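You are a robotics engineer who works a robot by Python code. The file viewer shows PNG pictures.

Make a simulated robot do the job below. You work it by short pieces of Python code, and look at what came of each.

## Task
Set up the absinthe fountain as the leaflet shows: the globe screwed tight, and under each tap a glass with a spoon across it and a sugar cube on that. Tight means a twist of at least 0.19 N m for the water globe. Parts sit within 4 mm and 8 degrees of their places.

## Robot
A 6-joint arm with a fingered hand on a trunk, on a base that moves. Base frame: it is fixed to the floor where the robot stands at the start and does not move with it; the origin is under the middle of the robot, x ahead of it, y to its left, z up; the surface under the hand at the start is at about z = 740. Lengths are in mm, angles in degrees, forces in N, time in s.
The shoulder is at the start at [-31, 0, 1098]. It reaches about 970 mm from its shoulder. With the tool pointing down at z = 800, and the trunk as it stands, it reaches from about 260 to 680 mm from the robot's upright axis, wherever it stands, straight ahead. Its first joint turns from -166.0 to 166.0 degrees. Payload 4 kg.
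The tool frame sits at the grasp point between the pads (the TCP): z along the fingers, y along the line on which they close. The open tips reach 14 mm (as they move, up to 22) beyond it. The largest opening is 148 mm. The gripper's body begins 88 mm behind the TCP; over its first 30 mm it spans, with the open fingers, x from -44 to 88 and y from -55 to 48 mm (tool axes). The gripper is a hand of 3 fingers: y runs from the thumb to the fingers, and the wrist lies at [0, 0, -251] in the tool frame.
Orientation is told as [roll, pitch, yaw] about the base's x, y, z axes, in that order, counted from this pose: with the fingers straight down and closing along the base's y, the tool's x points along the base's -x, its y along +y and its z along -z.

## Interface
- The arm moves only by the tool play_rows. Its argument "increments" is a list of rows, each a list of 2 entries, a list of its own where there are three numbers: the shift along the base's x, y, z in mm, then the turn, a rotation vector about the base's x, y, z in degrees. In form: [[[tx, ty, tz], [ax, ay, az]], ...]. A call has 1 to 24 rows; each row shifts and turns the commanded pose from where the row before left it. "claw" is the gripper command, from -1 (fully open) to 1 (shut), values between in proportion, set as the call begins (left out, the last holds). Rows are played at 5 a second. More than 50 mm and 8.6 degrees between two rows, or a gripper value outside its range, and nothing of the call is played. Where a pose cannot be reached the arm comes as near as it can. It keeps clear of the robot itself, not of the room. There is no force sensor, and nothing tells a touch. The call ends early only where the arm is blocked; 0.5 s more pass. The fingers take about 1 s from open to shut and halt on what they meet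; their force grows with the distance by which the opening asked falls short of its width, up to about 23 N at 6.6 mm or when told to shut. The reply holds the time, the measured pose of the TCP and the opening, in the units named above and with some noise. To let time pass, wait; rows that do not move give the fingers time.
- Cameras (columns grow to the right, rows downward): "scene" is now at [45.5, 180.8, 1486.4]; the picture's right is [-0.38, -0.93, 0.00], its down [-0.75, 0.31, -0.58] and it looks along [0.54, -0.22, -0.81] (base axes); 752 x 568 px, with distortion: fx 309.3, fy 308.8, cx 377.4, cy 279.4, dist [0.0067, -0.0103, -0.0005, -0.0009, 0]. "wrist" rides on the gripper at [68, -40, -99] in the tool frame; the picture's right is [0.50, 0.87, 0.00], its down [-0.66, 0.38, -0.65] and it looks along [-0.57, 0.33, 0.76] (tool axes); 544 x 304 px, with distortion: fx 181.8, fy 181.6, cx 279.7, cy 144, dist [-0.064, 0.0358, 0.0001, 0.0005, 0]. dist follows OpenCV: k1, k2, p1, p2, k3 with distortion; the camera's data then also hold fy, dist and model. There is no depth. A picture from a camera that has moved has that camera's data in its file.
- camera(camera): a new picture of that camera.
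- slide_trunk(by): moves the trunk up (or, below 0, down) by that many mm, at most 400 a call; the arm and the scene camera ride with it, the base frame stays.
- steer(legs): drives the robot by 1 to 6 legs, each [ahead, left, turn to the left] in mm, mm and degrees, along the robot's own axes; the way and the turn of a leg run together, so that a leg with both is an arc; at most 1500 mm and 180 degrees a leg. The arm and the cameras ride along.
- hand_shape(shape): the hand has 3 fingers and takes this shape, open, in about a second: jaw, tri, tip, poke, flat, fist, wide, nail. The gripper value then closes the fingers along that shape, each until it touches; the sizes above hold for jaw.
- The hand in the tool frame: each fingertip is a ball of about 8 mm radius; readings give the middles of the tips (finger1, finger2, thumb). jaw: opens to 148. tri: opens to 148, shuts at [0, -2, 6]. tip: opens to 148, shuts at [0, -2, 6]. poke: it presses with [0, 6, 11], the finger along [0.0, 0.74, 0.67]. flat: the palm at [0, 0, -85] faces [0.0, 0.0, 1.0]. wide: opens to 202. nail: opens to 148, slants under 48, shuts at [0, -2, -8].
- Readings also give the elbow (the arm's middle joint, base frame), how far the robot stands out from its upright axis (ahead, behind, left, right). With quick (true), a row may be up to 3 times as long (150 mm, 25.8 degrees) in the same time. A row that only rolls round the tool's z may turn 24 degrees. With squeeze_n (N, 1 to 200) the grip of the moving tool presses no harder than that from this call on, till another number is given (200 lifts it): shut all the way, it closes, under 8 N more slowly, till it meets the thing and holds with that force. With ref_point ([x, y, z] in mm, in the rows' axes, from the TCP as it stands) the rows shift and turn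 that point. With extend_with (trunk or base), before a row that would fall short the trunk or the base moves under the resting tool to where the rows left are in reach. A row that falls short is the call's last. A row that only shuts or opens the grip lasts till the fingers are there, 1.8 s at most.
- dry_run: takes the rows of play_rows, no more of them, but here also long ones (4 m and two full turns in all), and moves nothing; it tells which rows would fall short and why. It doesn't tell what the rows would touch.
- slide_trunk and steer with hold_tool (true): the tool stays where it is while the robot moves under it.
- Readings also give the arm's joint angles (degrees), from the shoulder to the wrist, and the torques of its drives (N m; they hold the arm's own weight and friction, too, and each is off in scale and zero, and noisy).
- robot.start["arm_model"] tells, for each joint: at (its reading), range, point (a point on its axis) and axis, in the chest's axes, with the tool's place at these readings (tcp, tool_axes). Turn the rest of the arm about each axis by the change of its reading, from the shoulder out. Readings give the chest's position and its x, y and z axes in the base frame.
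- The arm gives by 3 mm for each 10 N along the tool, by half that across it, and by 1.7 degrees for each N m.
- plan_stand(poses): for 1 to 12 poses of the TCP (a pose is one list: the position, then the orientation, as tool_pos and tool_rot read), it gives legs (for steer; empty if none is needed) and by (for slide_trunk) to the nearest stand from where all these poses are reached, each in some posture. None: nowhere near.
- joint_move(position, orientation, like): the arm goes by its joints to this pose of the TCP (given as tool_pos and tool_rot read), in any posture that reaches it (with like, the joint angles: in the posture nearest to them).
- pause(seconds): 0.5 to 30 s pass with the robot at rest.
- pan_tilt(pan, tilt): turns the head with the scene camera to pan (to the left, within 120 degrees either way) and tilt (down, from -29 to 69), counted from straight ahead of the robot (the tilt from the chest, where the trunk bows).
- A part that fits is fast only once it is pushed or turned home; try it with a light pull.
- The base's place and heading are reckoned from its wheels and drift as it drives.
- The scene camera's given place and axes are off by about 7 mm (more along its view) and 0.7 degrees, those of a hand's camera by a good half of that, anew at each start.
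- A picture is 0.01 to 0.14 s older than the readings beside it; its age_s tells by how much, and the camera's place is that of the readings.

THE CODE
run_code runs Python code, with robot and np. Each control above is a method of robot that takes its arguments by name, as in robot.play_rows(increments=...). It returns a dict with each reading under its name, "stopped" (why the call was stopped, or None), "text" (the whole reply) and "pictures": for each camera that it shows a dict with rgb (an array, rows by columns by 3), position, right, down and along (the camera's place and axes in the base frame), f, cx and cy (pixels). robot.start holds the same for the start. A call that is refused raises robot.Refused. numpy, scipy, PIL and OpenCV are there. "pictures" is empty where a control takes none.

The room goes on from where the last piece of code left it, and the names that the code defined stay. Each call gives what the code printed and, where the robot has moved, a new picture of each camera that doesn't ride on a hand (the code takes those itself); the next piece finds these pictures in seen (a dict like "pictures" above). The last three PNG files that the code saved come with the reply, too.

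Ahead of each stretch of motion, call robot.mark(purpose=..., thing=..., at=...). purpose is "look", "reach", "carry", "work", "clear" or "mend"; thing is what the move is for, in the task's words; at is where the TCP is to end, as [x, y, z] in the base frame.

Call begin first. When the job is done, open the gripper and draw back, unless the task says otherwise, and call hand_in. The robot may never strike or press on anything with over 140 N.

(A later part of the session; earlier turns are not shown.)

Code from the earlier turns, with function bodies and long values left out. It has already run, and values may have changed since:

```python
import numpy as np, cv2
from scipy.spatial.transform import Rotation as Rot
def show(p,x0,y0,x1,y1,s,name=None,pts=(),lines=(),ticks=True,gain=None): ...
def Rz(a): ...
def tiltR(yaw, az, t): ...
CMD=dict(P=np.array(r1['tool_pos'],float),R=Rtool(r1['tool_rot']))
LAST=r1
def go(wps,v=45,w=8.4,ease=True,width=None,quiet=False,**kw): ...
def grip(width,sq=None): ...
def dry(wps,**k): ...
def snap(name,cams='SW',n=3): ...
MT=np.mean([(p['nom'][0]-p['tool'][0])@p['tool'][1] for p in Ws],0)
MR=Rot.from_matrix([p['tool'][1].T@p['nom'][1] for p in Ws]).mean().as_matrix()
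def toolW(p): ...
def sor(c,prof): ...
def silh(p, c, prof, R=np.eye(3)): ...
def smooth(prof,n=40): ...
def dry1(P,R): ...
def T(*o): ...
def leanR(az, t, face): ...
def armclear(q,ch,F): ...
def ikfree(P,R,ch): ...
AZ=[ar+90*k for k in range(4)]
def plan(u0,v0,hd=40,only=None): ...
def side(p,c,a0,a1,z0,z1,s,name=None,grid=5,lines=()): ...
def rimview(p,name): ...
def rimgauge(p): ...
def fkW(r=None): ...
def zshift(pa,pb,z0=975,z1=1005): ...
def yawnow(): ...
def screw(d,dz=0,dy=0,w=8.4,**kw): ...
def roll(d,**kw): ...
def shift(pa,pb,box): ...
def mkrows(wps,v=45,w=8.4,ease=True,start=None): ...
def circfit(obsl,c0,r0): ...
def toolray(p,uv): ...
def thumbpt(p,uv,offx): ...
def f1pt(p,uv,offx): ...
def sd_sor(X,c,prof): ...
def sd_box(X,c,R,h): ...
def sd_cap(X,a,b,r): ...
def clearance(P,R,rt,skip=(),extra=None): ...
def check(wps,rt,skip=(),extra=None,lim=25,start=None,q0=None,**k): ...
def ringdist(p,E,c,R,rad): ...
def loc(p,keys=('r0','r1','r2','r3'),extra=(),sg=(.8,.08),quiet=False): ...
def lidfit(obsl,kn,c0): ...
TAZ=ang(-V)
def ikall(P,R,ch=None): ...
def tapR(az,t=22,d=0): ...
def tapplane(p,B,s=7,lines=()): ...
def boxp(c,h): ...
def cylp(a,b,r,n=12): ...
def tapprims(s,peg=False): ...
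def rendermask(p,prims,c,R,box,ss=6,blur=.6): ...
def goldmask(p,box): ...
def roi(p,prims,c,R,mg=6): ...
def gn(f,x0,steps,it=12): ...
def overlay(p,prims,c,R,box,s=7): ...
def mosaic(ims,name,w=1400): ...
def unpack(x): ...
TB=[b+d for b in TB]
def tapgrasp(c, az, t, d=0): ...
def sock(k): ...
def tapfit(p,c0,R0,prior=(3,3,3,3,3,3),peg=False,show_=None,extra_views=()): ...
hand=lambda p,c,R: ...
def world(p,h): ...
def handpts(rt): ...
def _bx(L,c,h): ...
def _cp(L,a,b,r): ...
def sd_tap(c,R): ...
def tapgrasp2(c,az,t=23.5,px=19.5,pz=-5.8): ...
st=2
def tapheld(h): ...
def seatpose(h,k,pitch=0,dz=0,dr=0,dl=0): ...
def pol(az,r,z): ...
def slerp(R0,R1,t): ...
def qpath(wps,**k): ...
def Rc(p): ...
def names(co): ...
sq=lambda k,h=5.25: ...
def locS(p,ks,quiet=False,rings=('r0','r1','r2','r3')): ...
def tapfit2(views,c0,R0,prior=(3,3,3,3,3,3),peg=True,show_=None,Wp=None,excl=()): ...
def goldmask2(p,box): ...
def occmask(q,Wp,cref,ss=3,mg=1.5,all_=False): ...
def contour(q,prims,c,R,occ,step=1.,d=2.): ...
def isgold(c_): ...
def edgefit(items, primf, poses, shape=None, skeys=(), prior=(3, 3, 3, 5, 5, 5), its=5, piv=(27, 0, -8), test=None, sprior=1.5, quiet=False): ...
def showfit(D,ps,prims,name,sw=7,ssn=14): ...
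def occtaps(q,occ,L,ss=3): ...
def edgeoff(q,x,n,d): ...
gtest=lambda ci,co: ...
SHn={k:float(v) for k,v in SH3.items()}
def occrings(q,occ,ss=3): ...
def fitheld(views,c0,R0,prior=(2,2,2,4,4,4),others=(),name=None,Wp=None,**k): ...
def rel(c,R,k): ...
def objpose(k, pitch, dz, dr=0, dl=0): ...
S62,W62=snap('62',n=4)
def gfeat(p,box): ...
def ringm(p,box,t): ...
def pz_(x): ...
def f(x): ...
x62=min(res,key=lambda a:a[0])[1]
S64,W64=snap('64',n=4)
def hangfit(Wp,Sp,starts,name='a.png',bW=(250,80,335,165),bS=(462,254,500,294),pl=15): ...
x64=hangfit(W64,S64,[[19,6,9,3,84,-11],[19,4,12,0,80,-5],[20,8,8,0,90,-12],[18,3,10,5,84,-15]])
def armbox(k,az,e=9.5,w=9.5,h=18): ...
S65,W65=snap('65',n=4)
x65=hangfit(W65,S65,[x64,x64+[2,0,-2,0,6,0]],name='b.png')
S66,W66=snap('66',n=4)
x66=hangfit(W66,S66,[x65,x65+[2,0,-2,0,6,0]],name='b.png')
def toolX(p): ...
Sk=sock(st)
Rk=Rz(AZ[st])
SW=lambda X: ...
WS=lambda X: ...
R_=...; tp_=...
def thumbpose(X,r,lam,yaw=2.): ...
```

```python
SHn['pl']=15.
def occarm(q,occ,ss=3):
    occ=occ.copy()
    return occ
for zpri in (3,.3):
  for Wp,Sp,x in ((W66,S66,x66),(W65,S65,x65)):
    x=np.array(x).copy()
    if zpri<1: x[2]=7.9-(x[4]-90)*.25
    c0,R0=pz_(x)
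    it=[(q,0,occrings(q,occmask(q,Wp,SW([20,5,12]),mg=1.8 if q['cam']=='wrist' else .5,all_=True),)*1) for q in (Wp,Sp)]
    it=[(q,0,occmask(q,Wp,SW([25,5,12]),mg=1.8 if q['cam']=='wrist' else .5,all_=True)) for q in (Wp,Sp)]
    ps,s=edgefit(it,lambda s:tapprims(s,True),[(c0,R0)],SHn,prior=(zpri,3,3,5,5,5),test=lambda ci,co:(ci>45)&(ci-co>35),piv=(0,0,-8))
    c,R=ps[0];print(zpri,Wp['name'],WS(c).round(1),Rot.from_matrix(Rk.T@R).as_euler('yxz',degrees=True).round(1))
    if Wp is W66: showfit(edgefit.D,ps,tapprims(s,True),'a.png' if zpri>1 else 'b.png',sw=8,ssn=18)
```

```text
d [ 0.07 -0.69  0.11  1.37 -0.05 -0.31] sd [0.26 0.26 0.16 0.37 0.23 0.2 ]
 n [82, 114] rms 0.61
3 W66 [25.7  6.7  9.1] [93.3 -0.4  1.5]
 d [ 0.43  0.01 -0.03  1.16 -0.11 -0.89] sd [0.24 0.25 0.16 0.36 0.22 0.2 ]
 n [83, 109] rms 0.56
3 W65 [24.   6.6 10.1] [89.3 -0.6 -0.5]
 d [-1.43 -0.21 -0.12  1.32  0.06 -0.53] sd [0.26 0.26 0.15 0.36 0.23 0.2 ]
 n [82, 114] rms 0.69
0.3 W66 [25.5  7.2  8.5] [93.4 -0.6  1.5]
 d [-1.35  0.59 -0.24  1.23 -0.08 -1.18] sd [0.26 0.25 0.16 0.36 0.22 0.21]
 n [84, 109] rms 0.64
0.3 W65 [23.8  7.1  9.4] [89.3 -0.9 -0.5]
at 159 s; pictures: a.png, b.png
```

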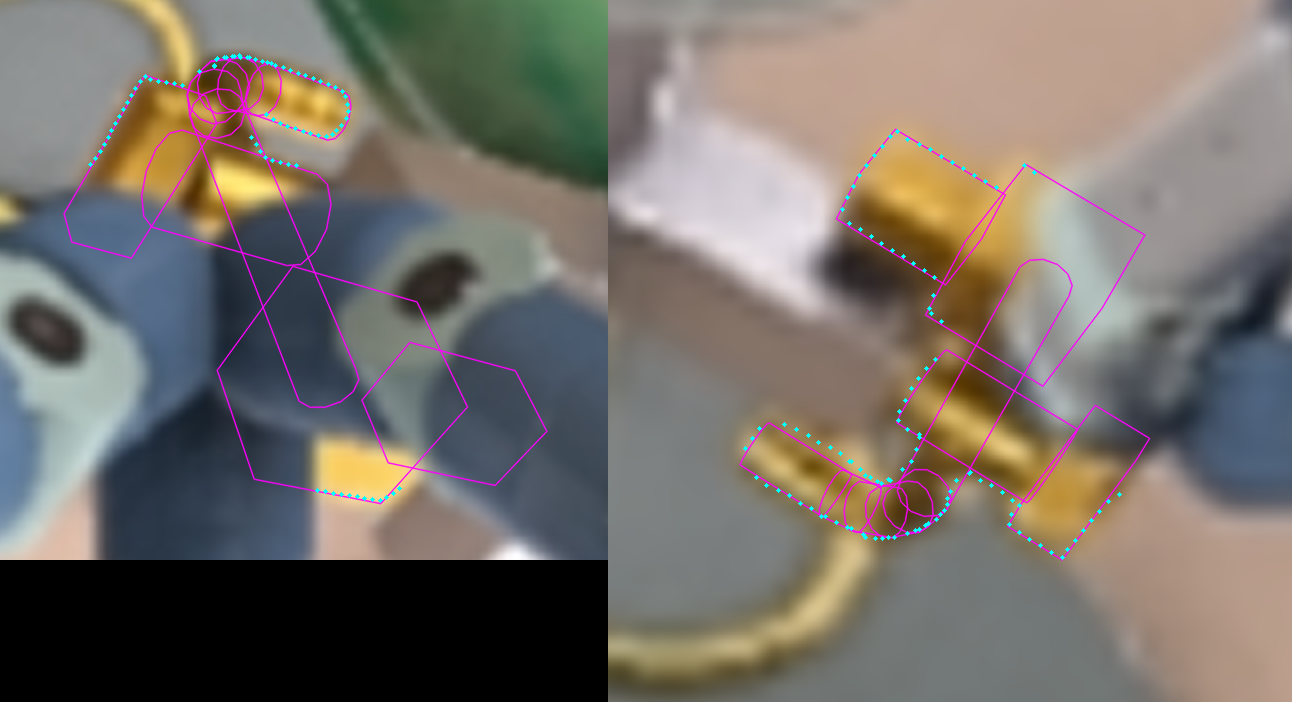

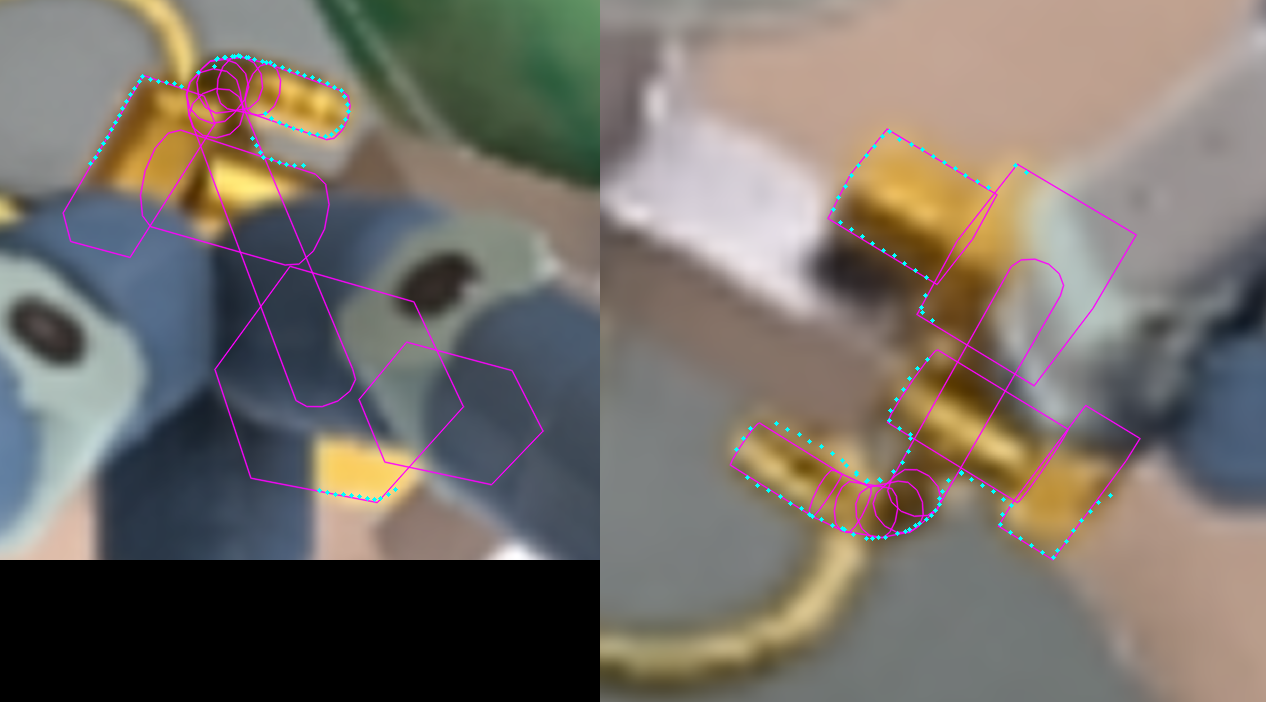

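```python
bias=toolX(W66)[0]-CMD['P'];print(bias@Rk)
bias=Rk@[-0.5,-0.5,0.4]
Mt=np.array([0,1.3,7.3])
def mpose(X,lam,yaw=1.5,pt=Mt):
    R=tiltR(AZ[st]+90+yaw,AZ[st]+yaw,lam);return SW(X)-R@np.array(pt,float)-bias,R
print(WS(CMD['P']+bias+CMD['R']@Mt))
wps=[(*mpose([32,0.6,12.8],24),2.5),(*mpose([28.8,0.8,14],32),2.5),(*mpose([26.6,2.2,20.3],38),2.5)]
check(wps,8,lim=30);dry(wps,v=2.5,w=2.5)
robot.mark(purpose='mend',thing='tap 1 (catch it where it hangs on the cross arm)',at=[float(x) for x in np.round(thumbpose([25,6,2],17,38)[0])])
go(wps,v=2.5,w=2.5,ease=False)
def look(n,x0,fit=True):
    Sp,Wp=snap(n,n=3);locS(Wp,[1],True);locS(Sp,[0,1],True,rings=('r0','r1','r2'))
    x=hangfit(Wp,Sp,x0,name='b.png',bW=(255,70,345,175)) if fit else x0[0]
    tp_,R_=toolX(Wp);c,R=pz_(x);print('bias',((tp_-CMD['P'])@Rk).round(1),'tips',[WS(tp_+R_@t_).round(1) for t_ in Wp['tips']],'\n in tap',[((tp_+R_@t_-c)@R).round(1) for t_ in Wp['tips']])
    mosaic([show(Sp,455,243,510,297,12.5,None),show(Wp,235,65,350,180,6,None)],'a.png',1420)
    return Sp,Wp,x
S67,W67,x67=look('67',[[19,6.8,11.5,0,79,0],[22,6.8,11,0,84,0]])
```

```text
[-0.69 -0.79  0.44]
[36.56  0.94 13.09]
rows 7 ikerr 0.0 armclear 119 qmin [  41.    4.  133.   45.   37. -136.] qmax [  50.    7.  137.   69.   48. -105.] maxstep 5.7
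   {'globe': (17.1, 'palm', [585.0, -136.0, 970.0]), 'cross': (15.3, 'f2tip', [587.0, -132.0, 971.0])}
every row is in reach
fingertips at the last pose, as now bent (base frame): [[587.0, -124.0, 972.0], [596.0, -129.0, 972.0], [588.0, -134.0, 966.0]]
t 161.7 pos [590.3, -132.5, 977.3] rot [38.2, -0.2, -24.8] err [ 0.72 -1.16  0.9 ] [ 0.14 -0.22 -0.05] w 0.3  
  tips [[5.2, 2.1, 7.2], [-4.4, 0.4, 7.5], [0.2, -9.2, 6.1]] q [50.4, 7.5, 0.0, 136.6, 69.7, 48.0, -136.5] tau [1.46, -10.76, -0.41, -4.79, 0.38, 0.48, -0.12]
loc W67 4 [ 2.17 -0.17 -0.39 -0.01  0.05 -0.1 ] res 0.75
loc S67 5 [-0.13 -0.22 -0.19 -0.    0.    0.01] res 0.8
163.6 [18.12  8.01 11.47  0.07 76.79 -7.92]
163.7 [18.62  7.45 11.81  0.74 77.55 -7.04]
bias [0.8 0.5 1. ] tips [array([27.4, -2. , 21.5]), array([28.3,  7.6, 20.3]), array([36.8,  3.2, 15.4])] 
 in tap [array([-7.4, -8.7, 12.6]), array([-6.2,  1. , 11.9]), array([ 0.5, -2.2, 19.6])]
at 162 s; pictures: scene, b.png, a.png
```

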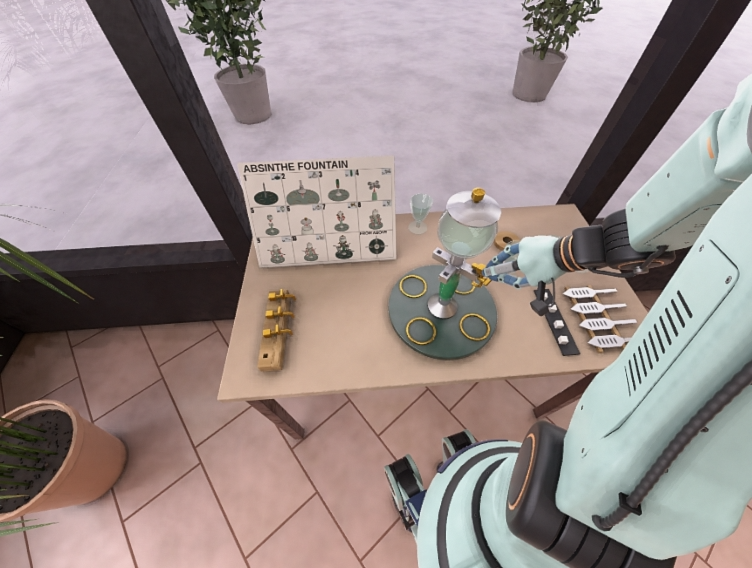

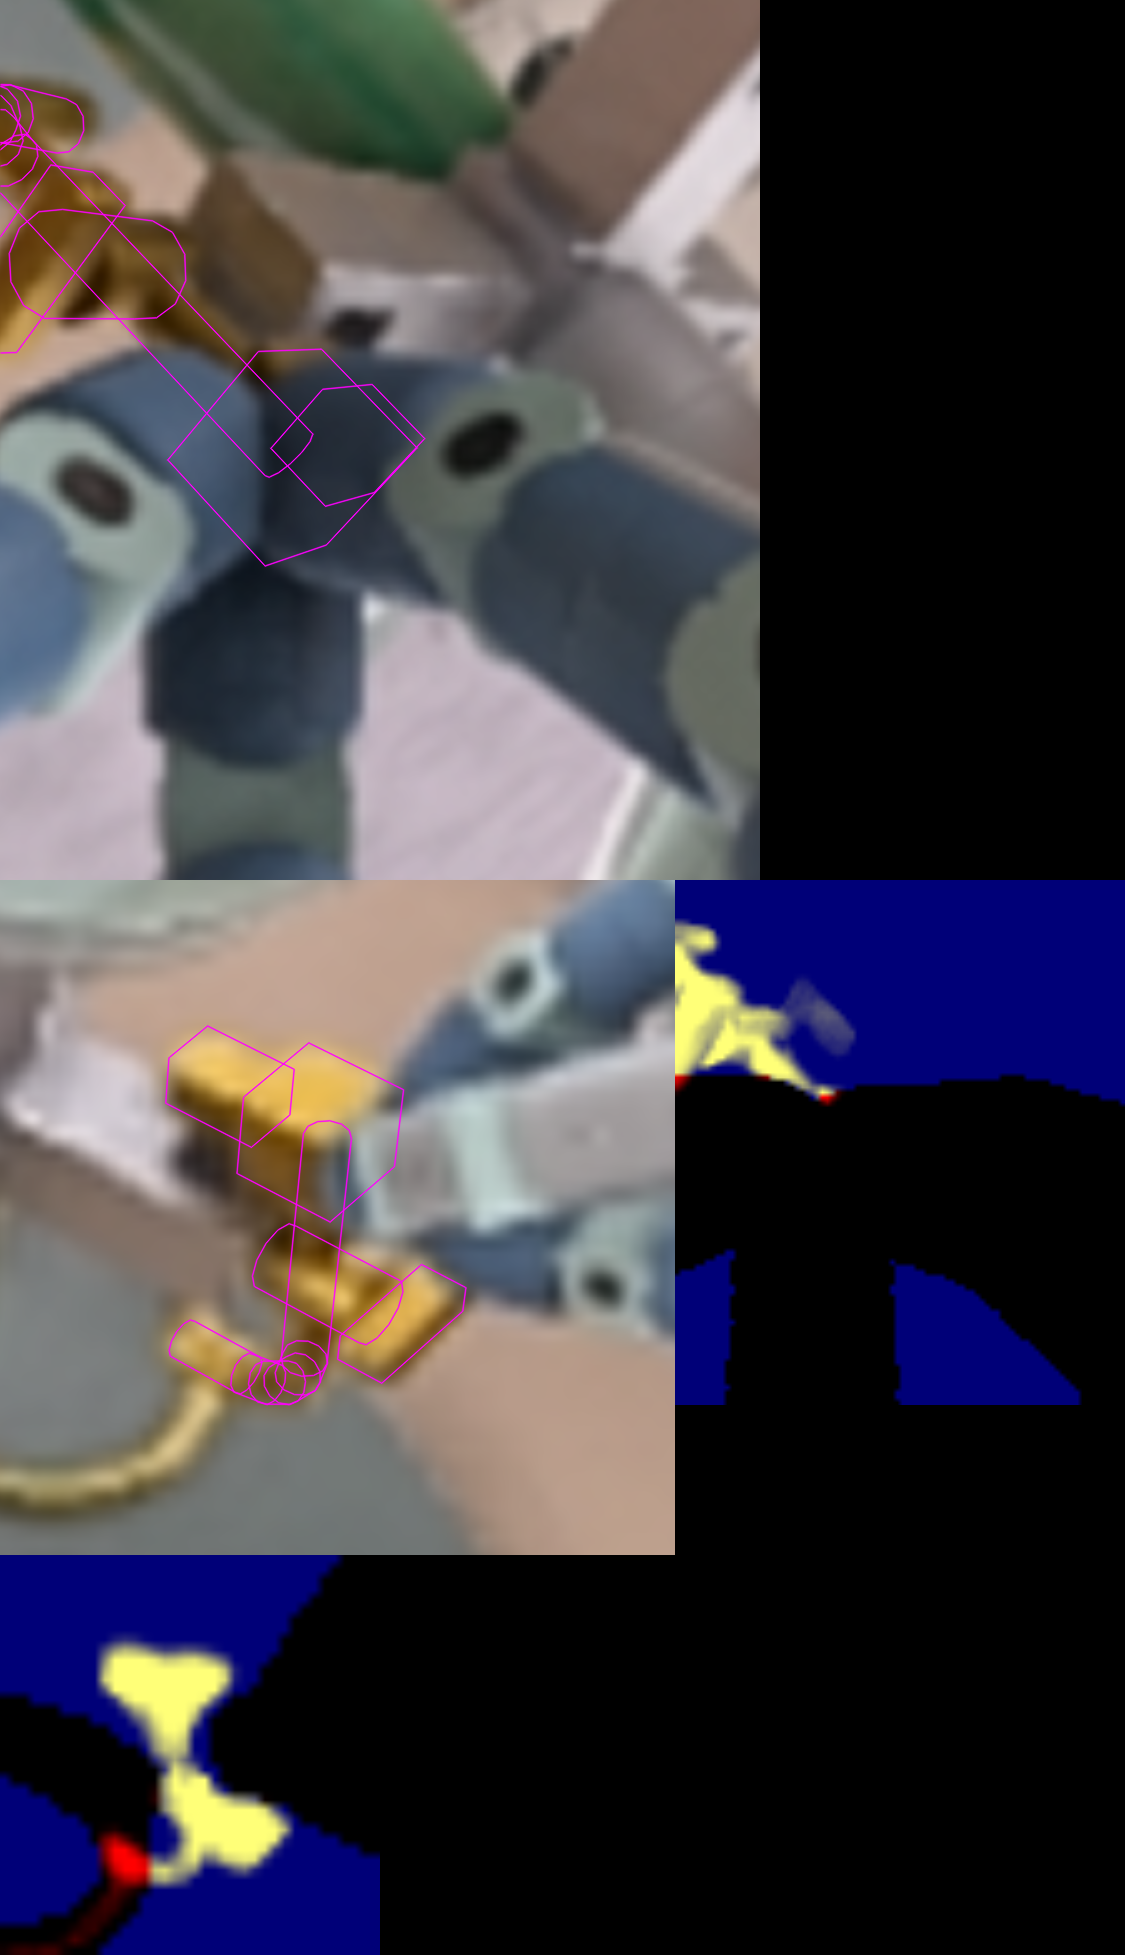

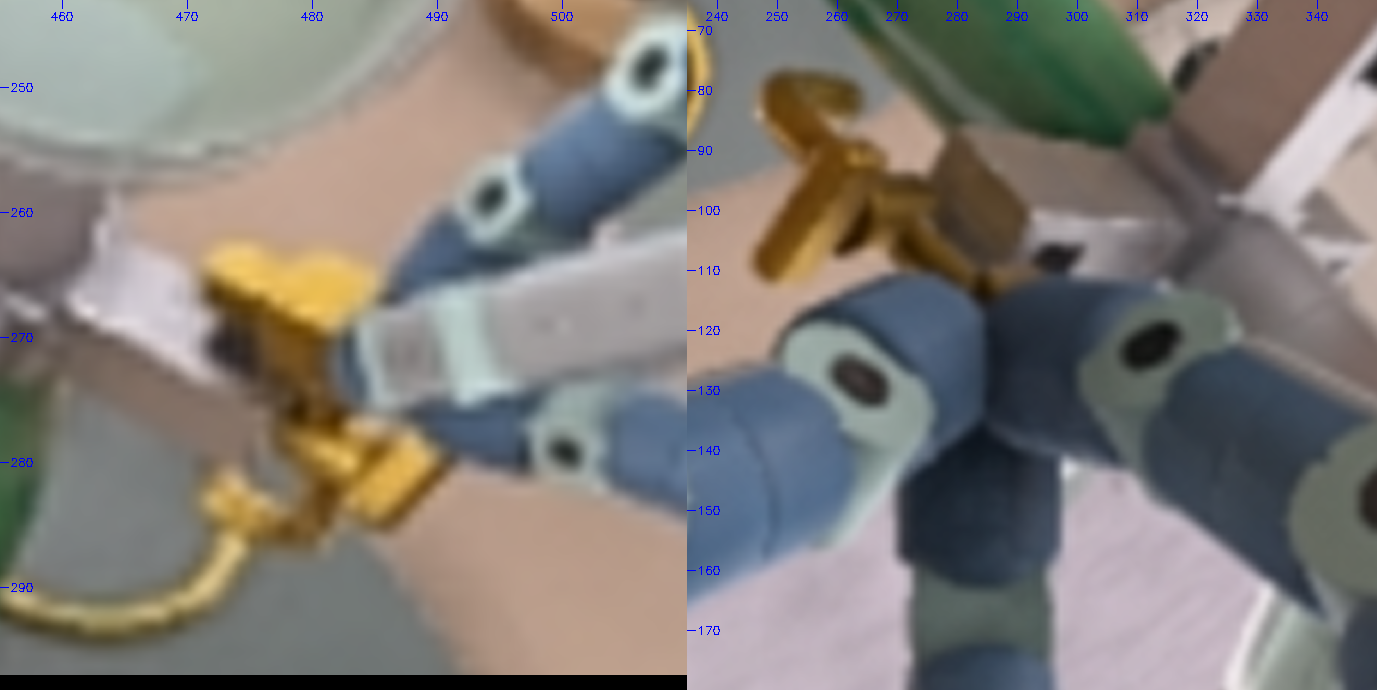

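```python
bias=Rk@[0.7,0.2,0.9]
wps=[(*mpose([24.9,3.6,26.8],38),3.),(*mpose([20.3,4.6,29.6],38),3.),(*mpose([18,5,30],38),2.5)]
go(wps,v=3,w=2.5,ease=False,quiet=True)
def tpose(X,r,lam=38): return mpose(X,lam,pt=[0,-r,6.])
go([(*tpose([26.8,5.3,21],12.5),2.5)],v=2.5,ease=False,width=9)
def look(n,x0,fit=True,bW=(238,68,335,150)):
    Sp,Wp=snap(n,n=3);locS(Wp,[],True);locS(Sp,[0,1],True,rings=('r0','r1','r2'))
    x=hangfit(Wp,Sp,x0,name='b.png',bW=bW) if fit else x0[0]
    tp_,R_=toolX(Wp);c,R=pz_(x);print('bias',((tp_-CMD['P'])@Rk).round(1),'tips',[WS(tp_+R_@t_).round(1) for t_ in Wp['tips']],'\n in tap',[((tp_+R_@t_-c)@R).round(1) for t_ in Wp['tips']])
    mosaic([show(Sp,455,243,510,297,12.5,None),show(Wp,225,60,340,175,6,None)],'a.png',1420)
    return Sp,Wp,x
S68,W68,x68=look('68',[x67,[22,6.8,11,0,84,0]])
```

```text
t 163.9 pos [595.9, -120.0, 984.9] rot [38.2, -0.2, -24.8] err [-1.18  0.94  0.9 ] [ 0.14 -0.22 -0.05] w 8.9  
  tips [[10.2, 5.7, 6.1], [-11.3, 5.8, 6.4], [0.3, -12.6, 6.5]] q [48.4, 6.7, 0.0, 135.6, 69.4, 47.6, -133.6] tau [1.39, -9.91, -0.27, -4.59, 0.48, 0.42, -0.14]
loc W68 2 [ 0.91  0.85  0.29 -0.04  0.05 -0.01] res 0.28
loc S68 5 [-0.12 -0.27 -0.2   0.    0.    0.  ] res 0.72
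164.3 [19.72  8.82 12.39 -0.57 79.34 -2.01]
163.9 [19.36  9.28 12.01 -0.92 79.04 -2.08]
bias [ 0.4 -0.7  0.1] tips [array([12.4, -6.1, 31.4]), array([11.5, 15.4, 31.2]), array([26.2,  4.2, 19.7])] 
 in tap [array([-20. , -15.9,  -2.7]), array([-20.4,   5.5,  -4.2]), array([-6.2, -5. ,  8.4])]
at 164 s; pictures: scene, b.png, a.png
```

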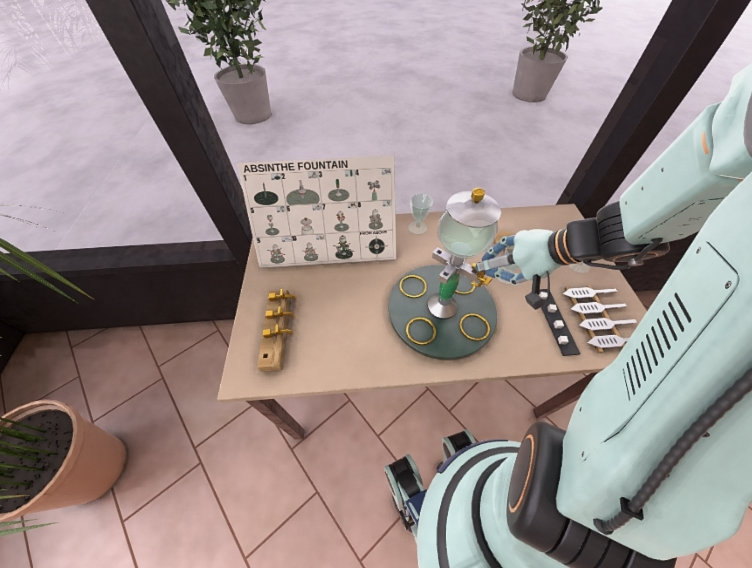

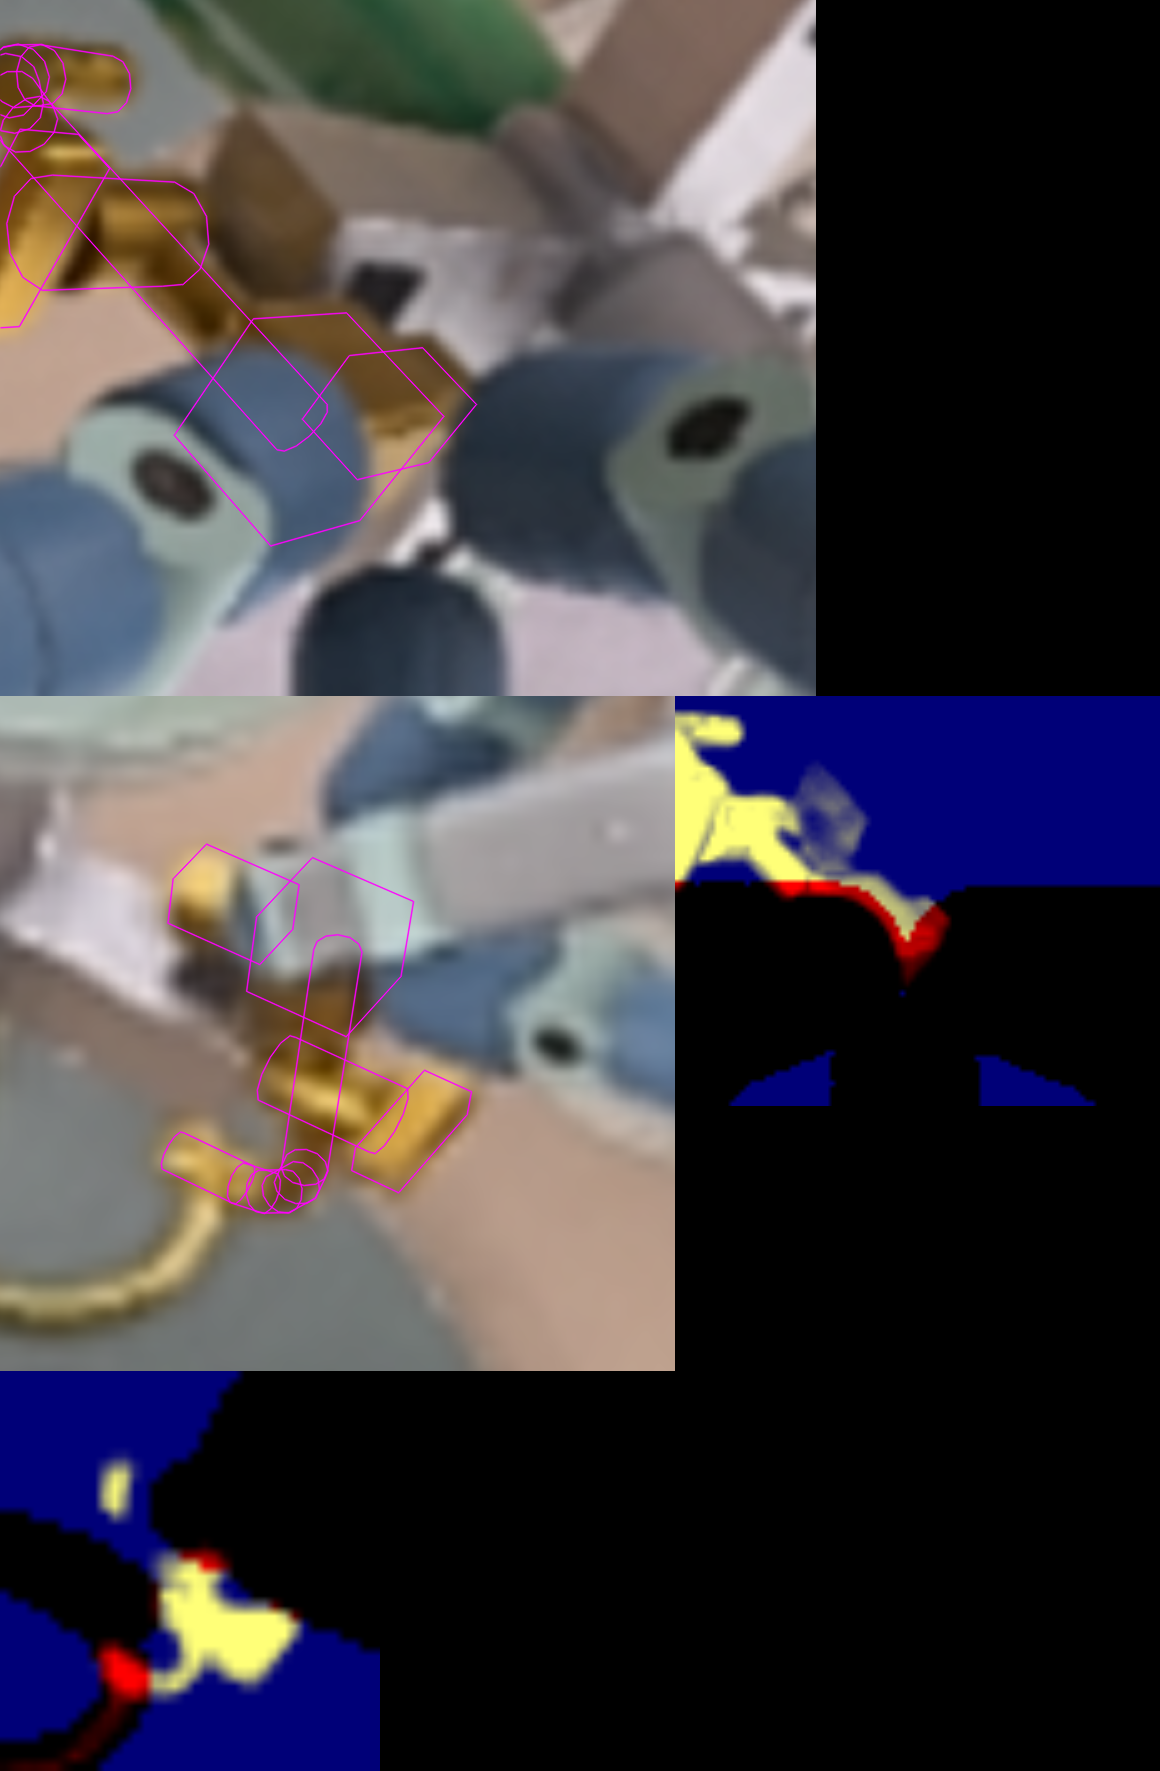

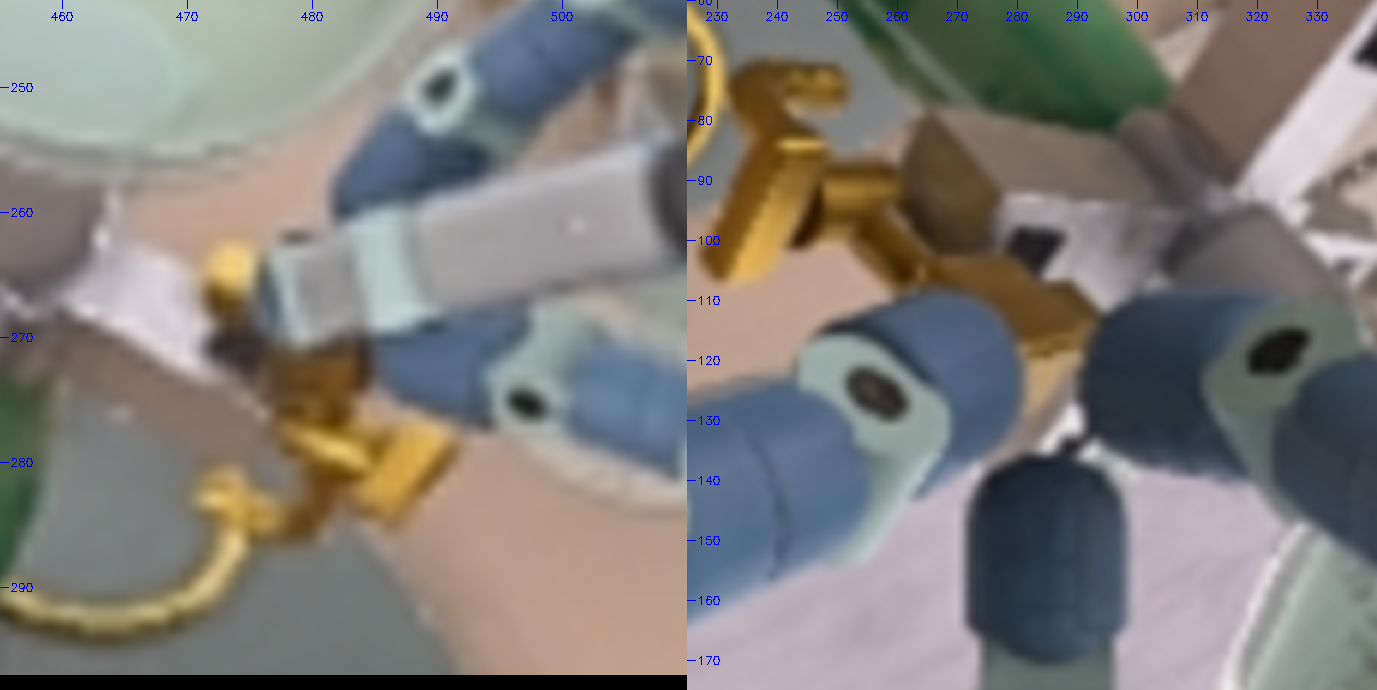

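```python
bias=Rk@[0.4,-0.3,0.5]
go([(*tpose([26.9,5.0,16.5],17),3)],v=3,ease=False,width=18,quiet=True)
go([(*tpose([27.8,5.9,12],21.5),4),(*tpose([28.8,7.0,6.5],21.5),3)],v=3,ease=False,width=27)
S69,W69,x69=look('69',[x68,[22,8.8,11,0,84,0]],bW=(228,62,335,160))
```

```text
t 165.9 pos [601.1, -117.6, 975.4] rot [38.2, -0.2, -24.8] err [ 0.12 -0.06 -0.1 ] [ 0.14 -0.22 -0.05] w 26.2  
  tips [[18.6, 9.8, 6.3], [-19.6, 11.1, 6.2], [-0.1, -23.6, 5.7]] q [47.5, 8.1, 0.0, 135.4, 71.0, 46.6, -134.9] tau [1.43, -10.98, -0.12, -4.34, 0.28, 0.62, -0.04]
loc W69 2 [ 1.02  0.3   0.13 -0.01  0.05  0.  ] res 0.22
loc S69 5 [-0.12 -0.16 -0.12 -0.    0.    0.  ] res 0.82
198.9 [17.88 10.28  9.64 -0.32 78.62 -2.2 ]
200.3 [18.02 10.33  9.64 -0.32 78.85 -1.82]
bias [ 0.1 -0.3  0.3] tips [array([  4.1, -12.2,  25.4]), array([ 2.2, 25.9, 26.3]), array([30.3,  7.1,  5.2])] 
 in tap [array([-17.9, -23.1,  -9.5]), array([-19.6,  14.9, -12.7]), array([ 6.8, -2.6, 11.4])]
at 166 s; pictures: scene, b.png, a.png
```

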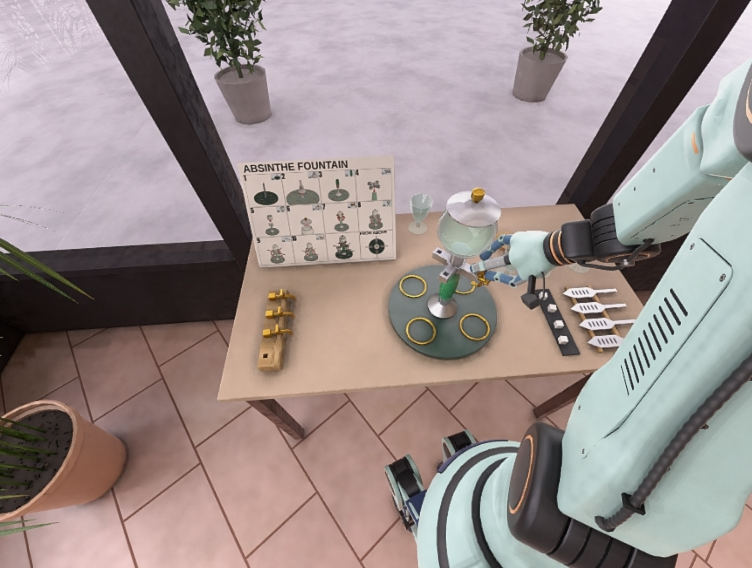

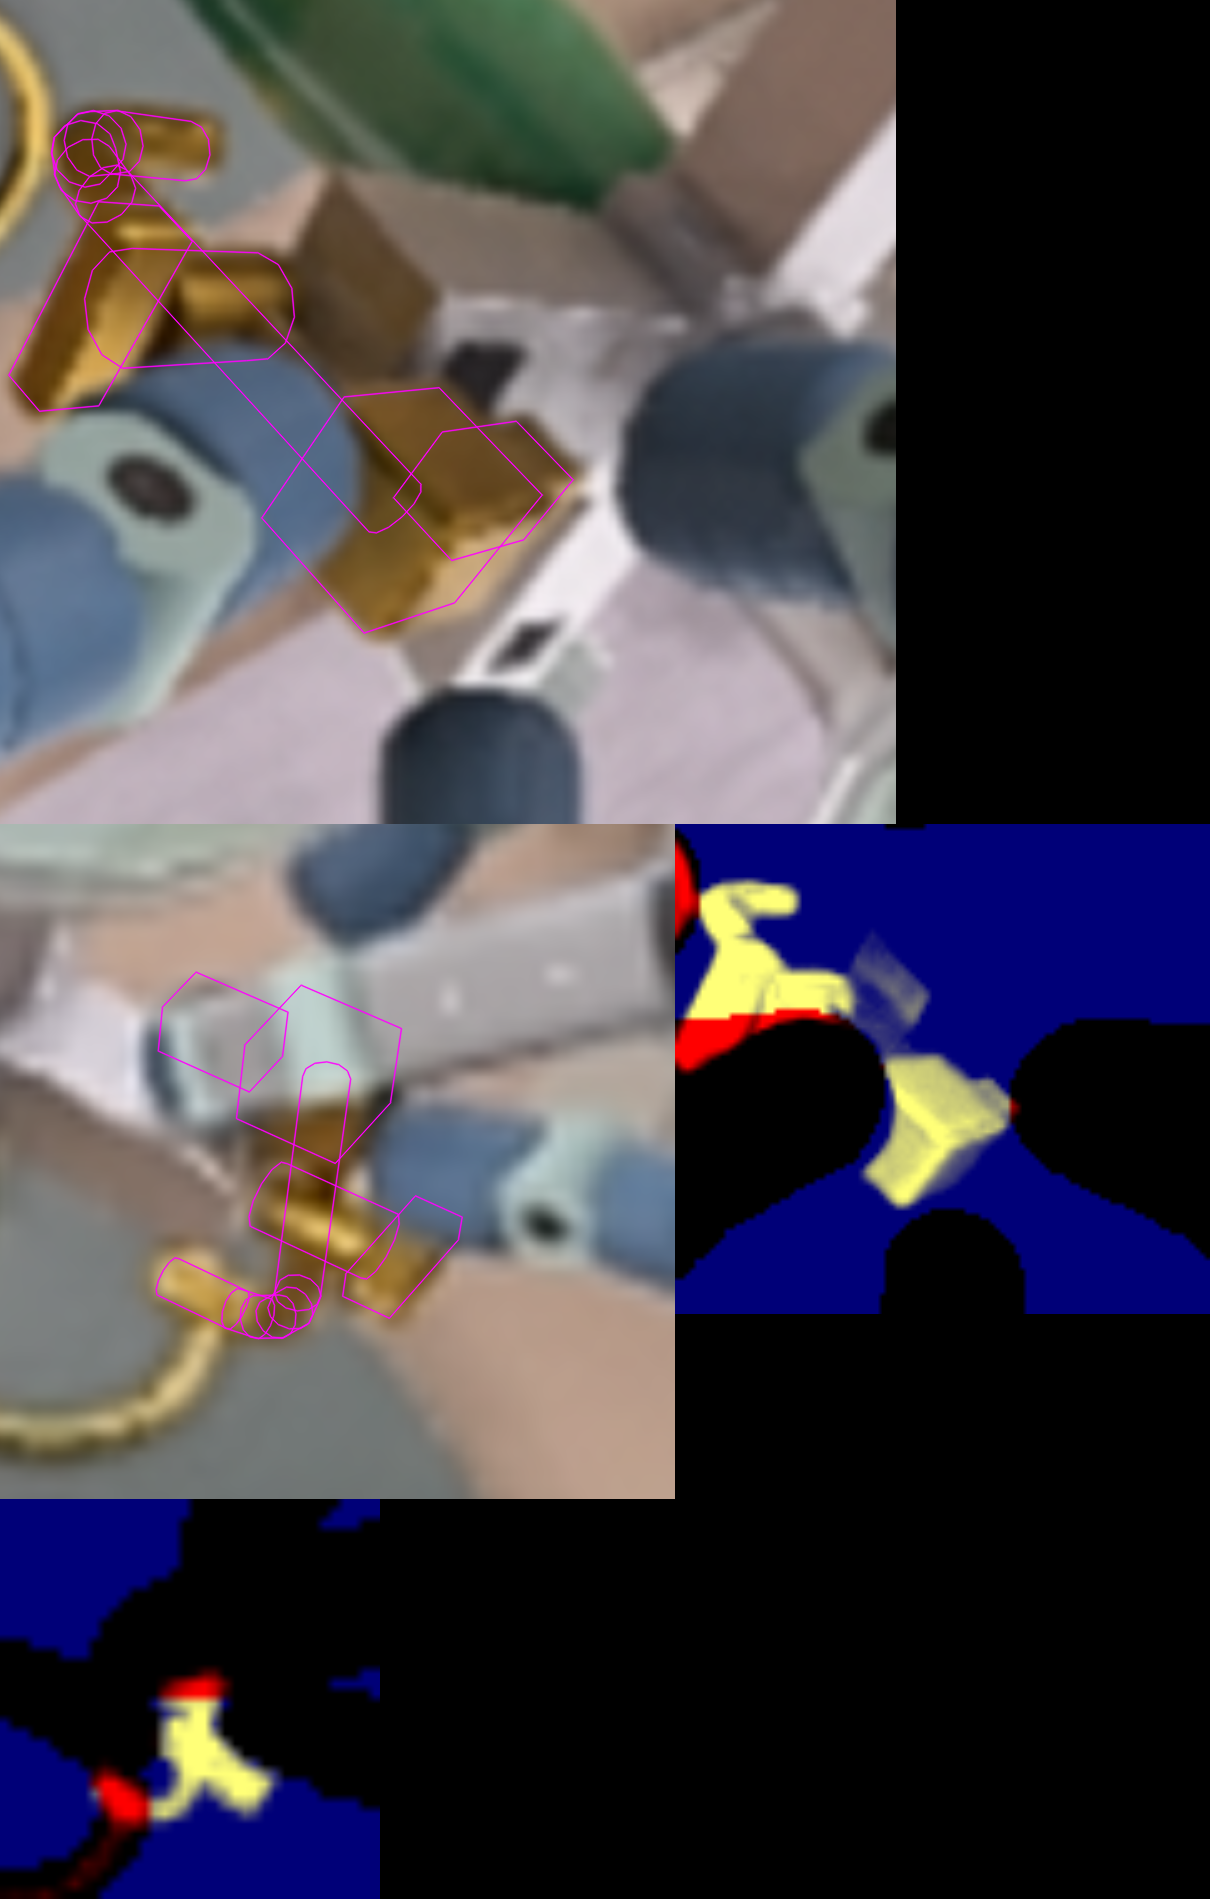

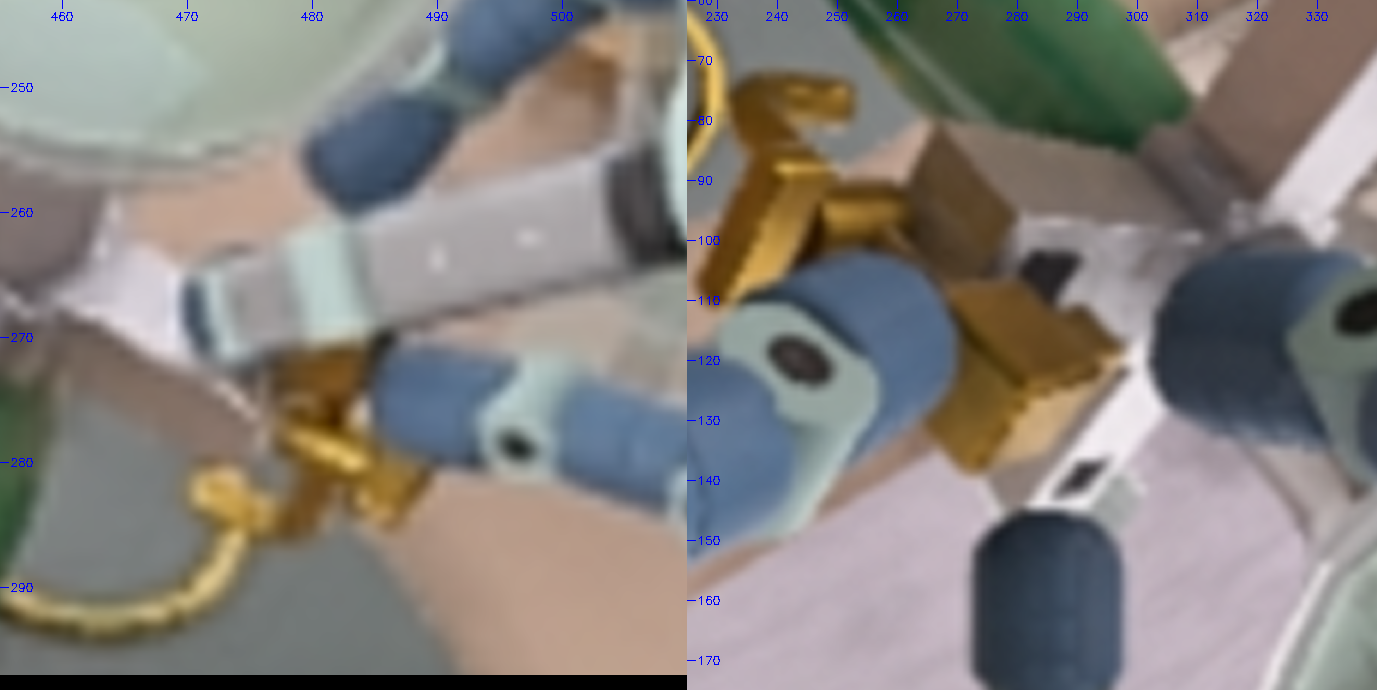

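```python
go([(CMD['P']+Rk@[-1.0,1.2,-5.6],None,2.9)],v=2.9,ease=False,quiet=True)
go([(CMD['P']+Rk@[2.2,0,-1.8],None,3)],v=3,ease=False,width=0,squeeze_n=8)
grip(0)
S70,W70,x70=look('70',[[17,9,11.5,0,77,0],[15,8,13,0,72,0]],bW=(228,62,335,160))
```

```text
t 168.0 pos [602.3, -119.2, 968.4] rot [38.3, -0.2, -24.8] err [ 0.82 -0.06  0.3 ] [ 0.23 -0.26 -0.05] w 20.1  
  tips [[13.8, 6.9, 7.5], [-15.4, 8.0, 7.6], [-0.3, -22.0, 6.8]] q [47.5, 9.4, 0.0, 135.5, 72.2, 46.2, -136.6] tau [1.45, -11.32, -0.5, -4.32, 0.18, 0.49, -0.04]
t 168.4 pos [602.2, -119.4, 968.0] rot [38.2, -0.2, -24.8] err [ 0.72 -0.26 -0.1 ] [ 0.14 -0.22 -0.05] w 21.1  
  tips [[12.5, 6.9, 5.9], [-14.8, 7.1, 5.4], [-0.8, -19.6, 4.8]] q [47.5, 9.4, 0.0, 135.5, 72.2, 46.2, -136.6] tau [1.35, -11.26, -0.54, -4.78, 0.33, 0.61, 0.03]
loc W70 2 [ 1.09  0.43  0.39 -0.03  0.05  0.  ] res 0.11
loc S70 5 [-0.13 -0.26 -0.19  0.    0.    0.01] res 0.79
132.2 [20.02  9.49 13.25 -0.93 80.    3.94]
131.3 [19.89  9.66 13.12 -1.15 79.86  3.06]
bias [-0.3 -0.7  0.8] tips [array([ 7.4, -5.3, 17. ]), array([ 6.8, 22. , 17.6]), array([28.5,  8.6,  1.5])] 
 in tap [array([ -5.9, -14.3, -12.5]), array([ -6.8,  12.9, -11.4]), array([13. , -1.3,  6.4])]
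at 168 s; pictures: scene, b.png, a.png
```

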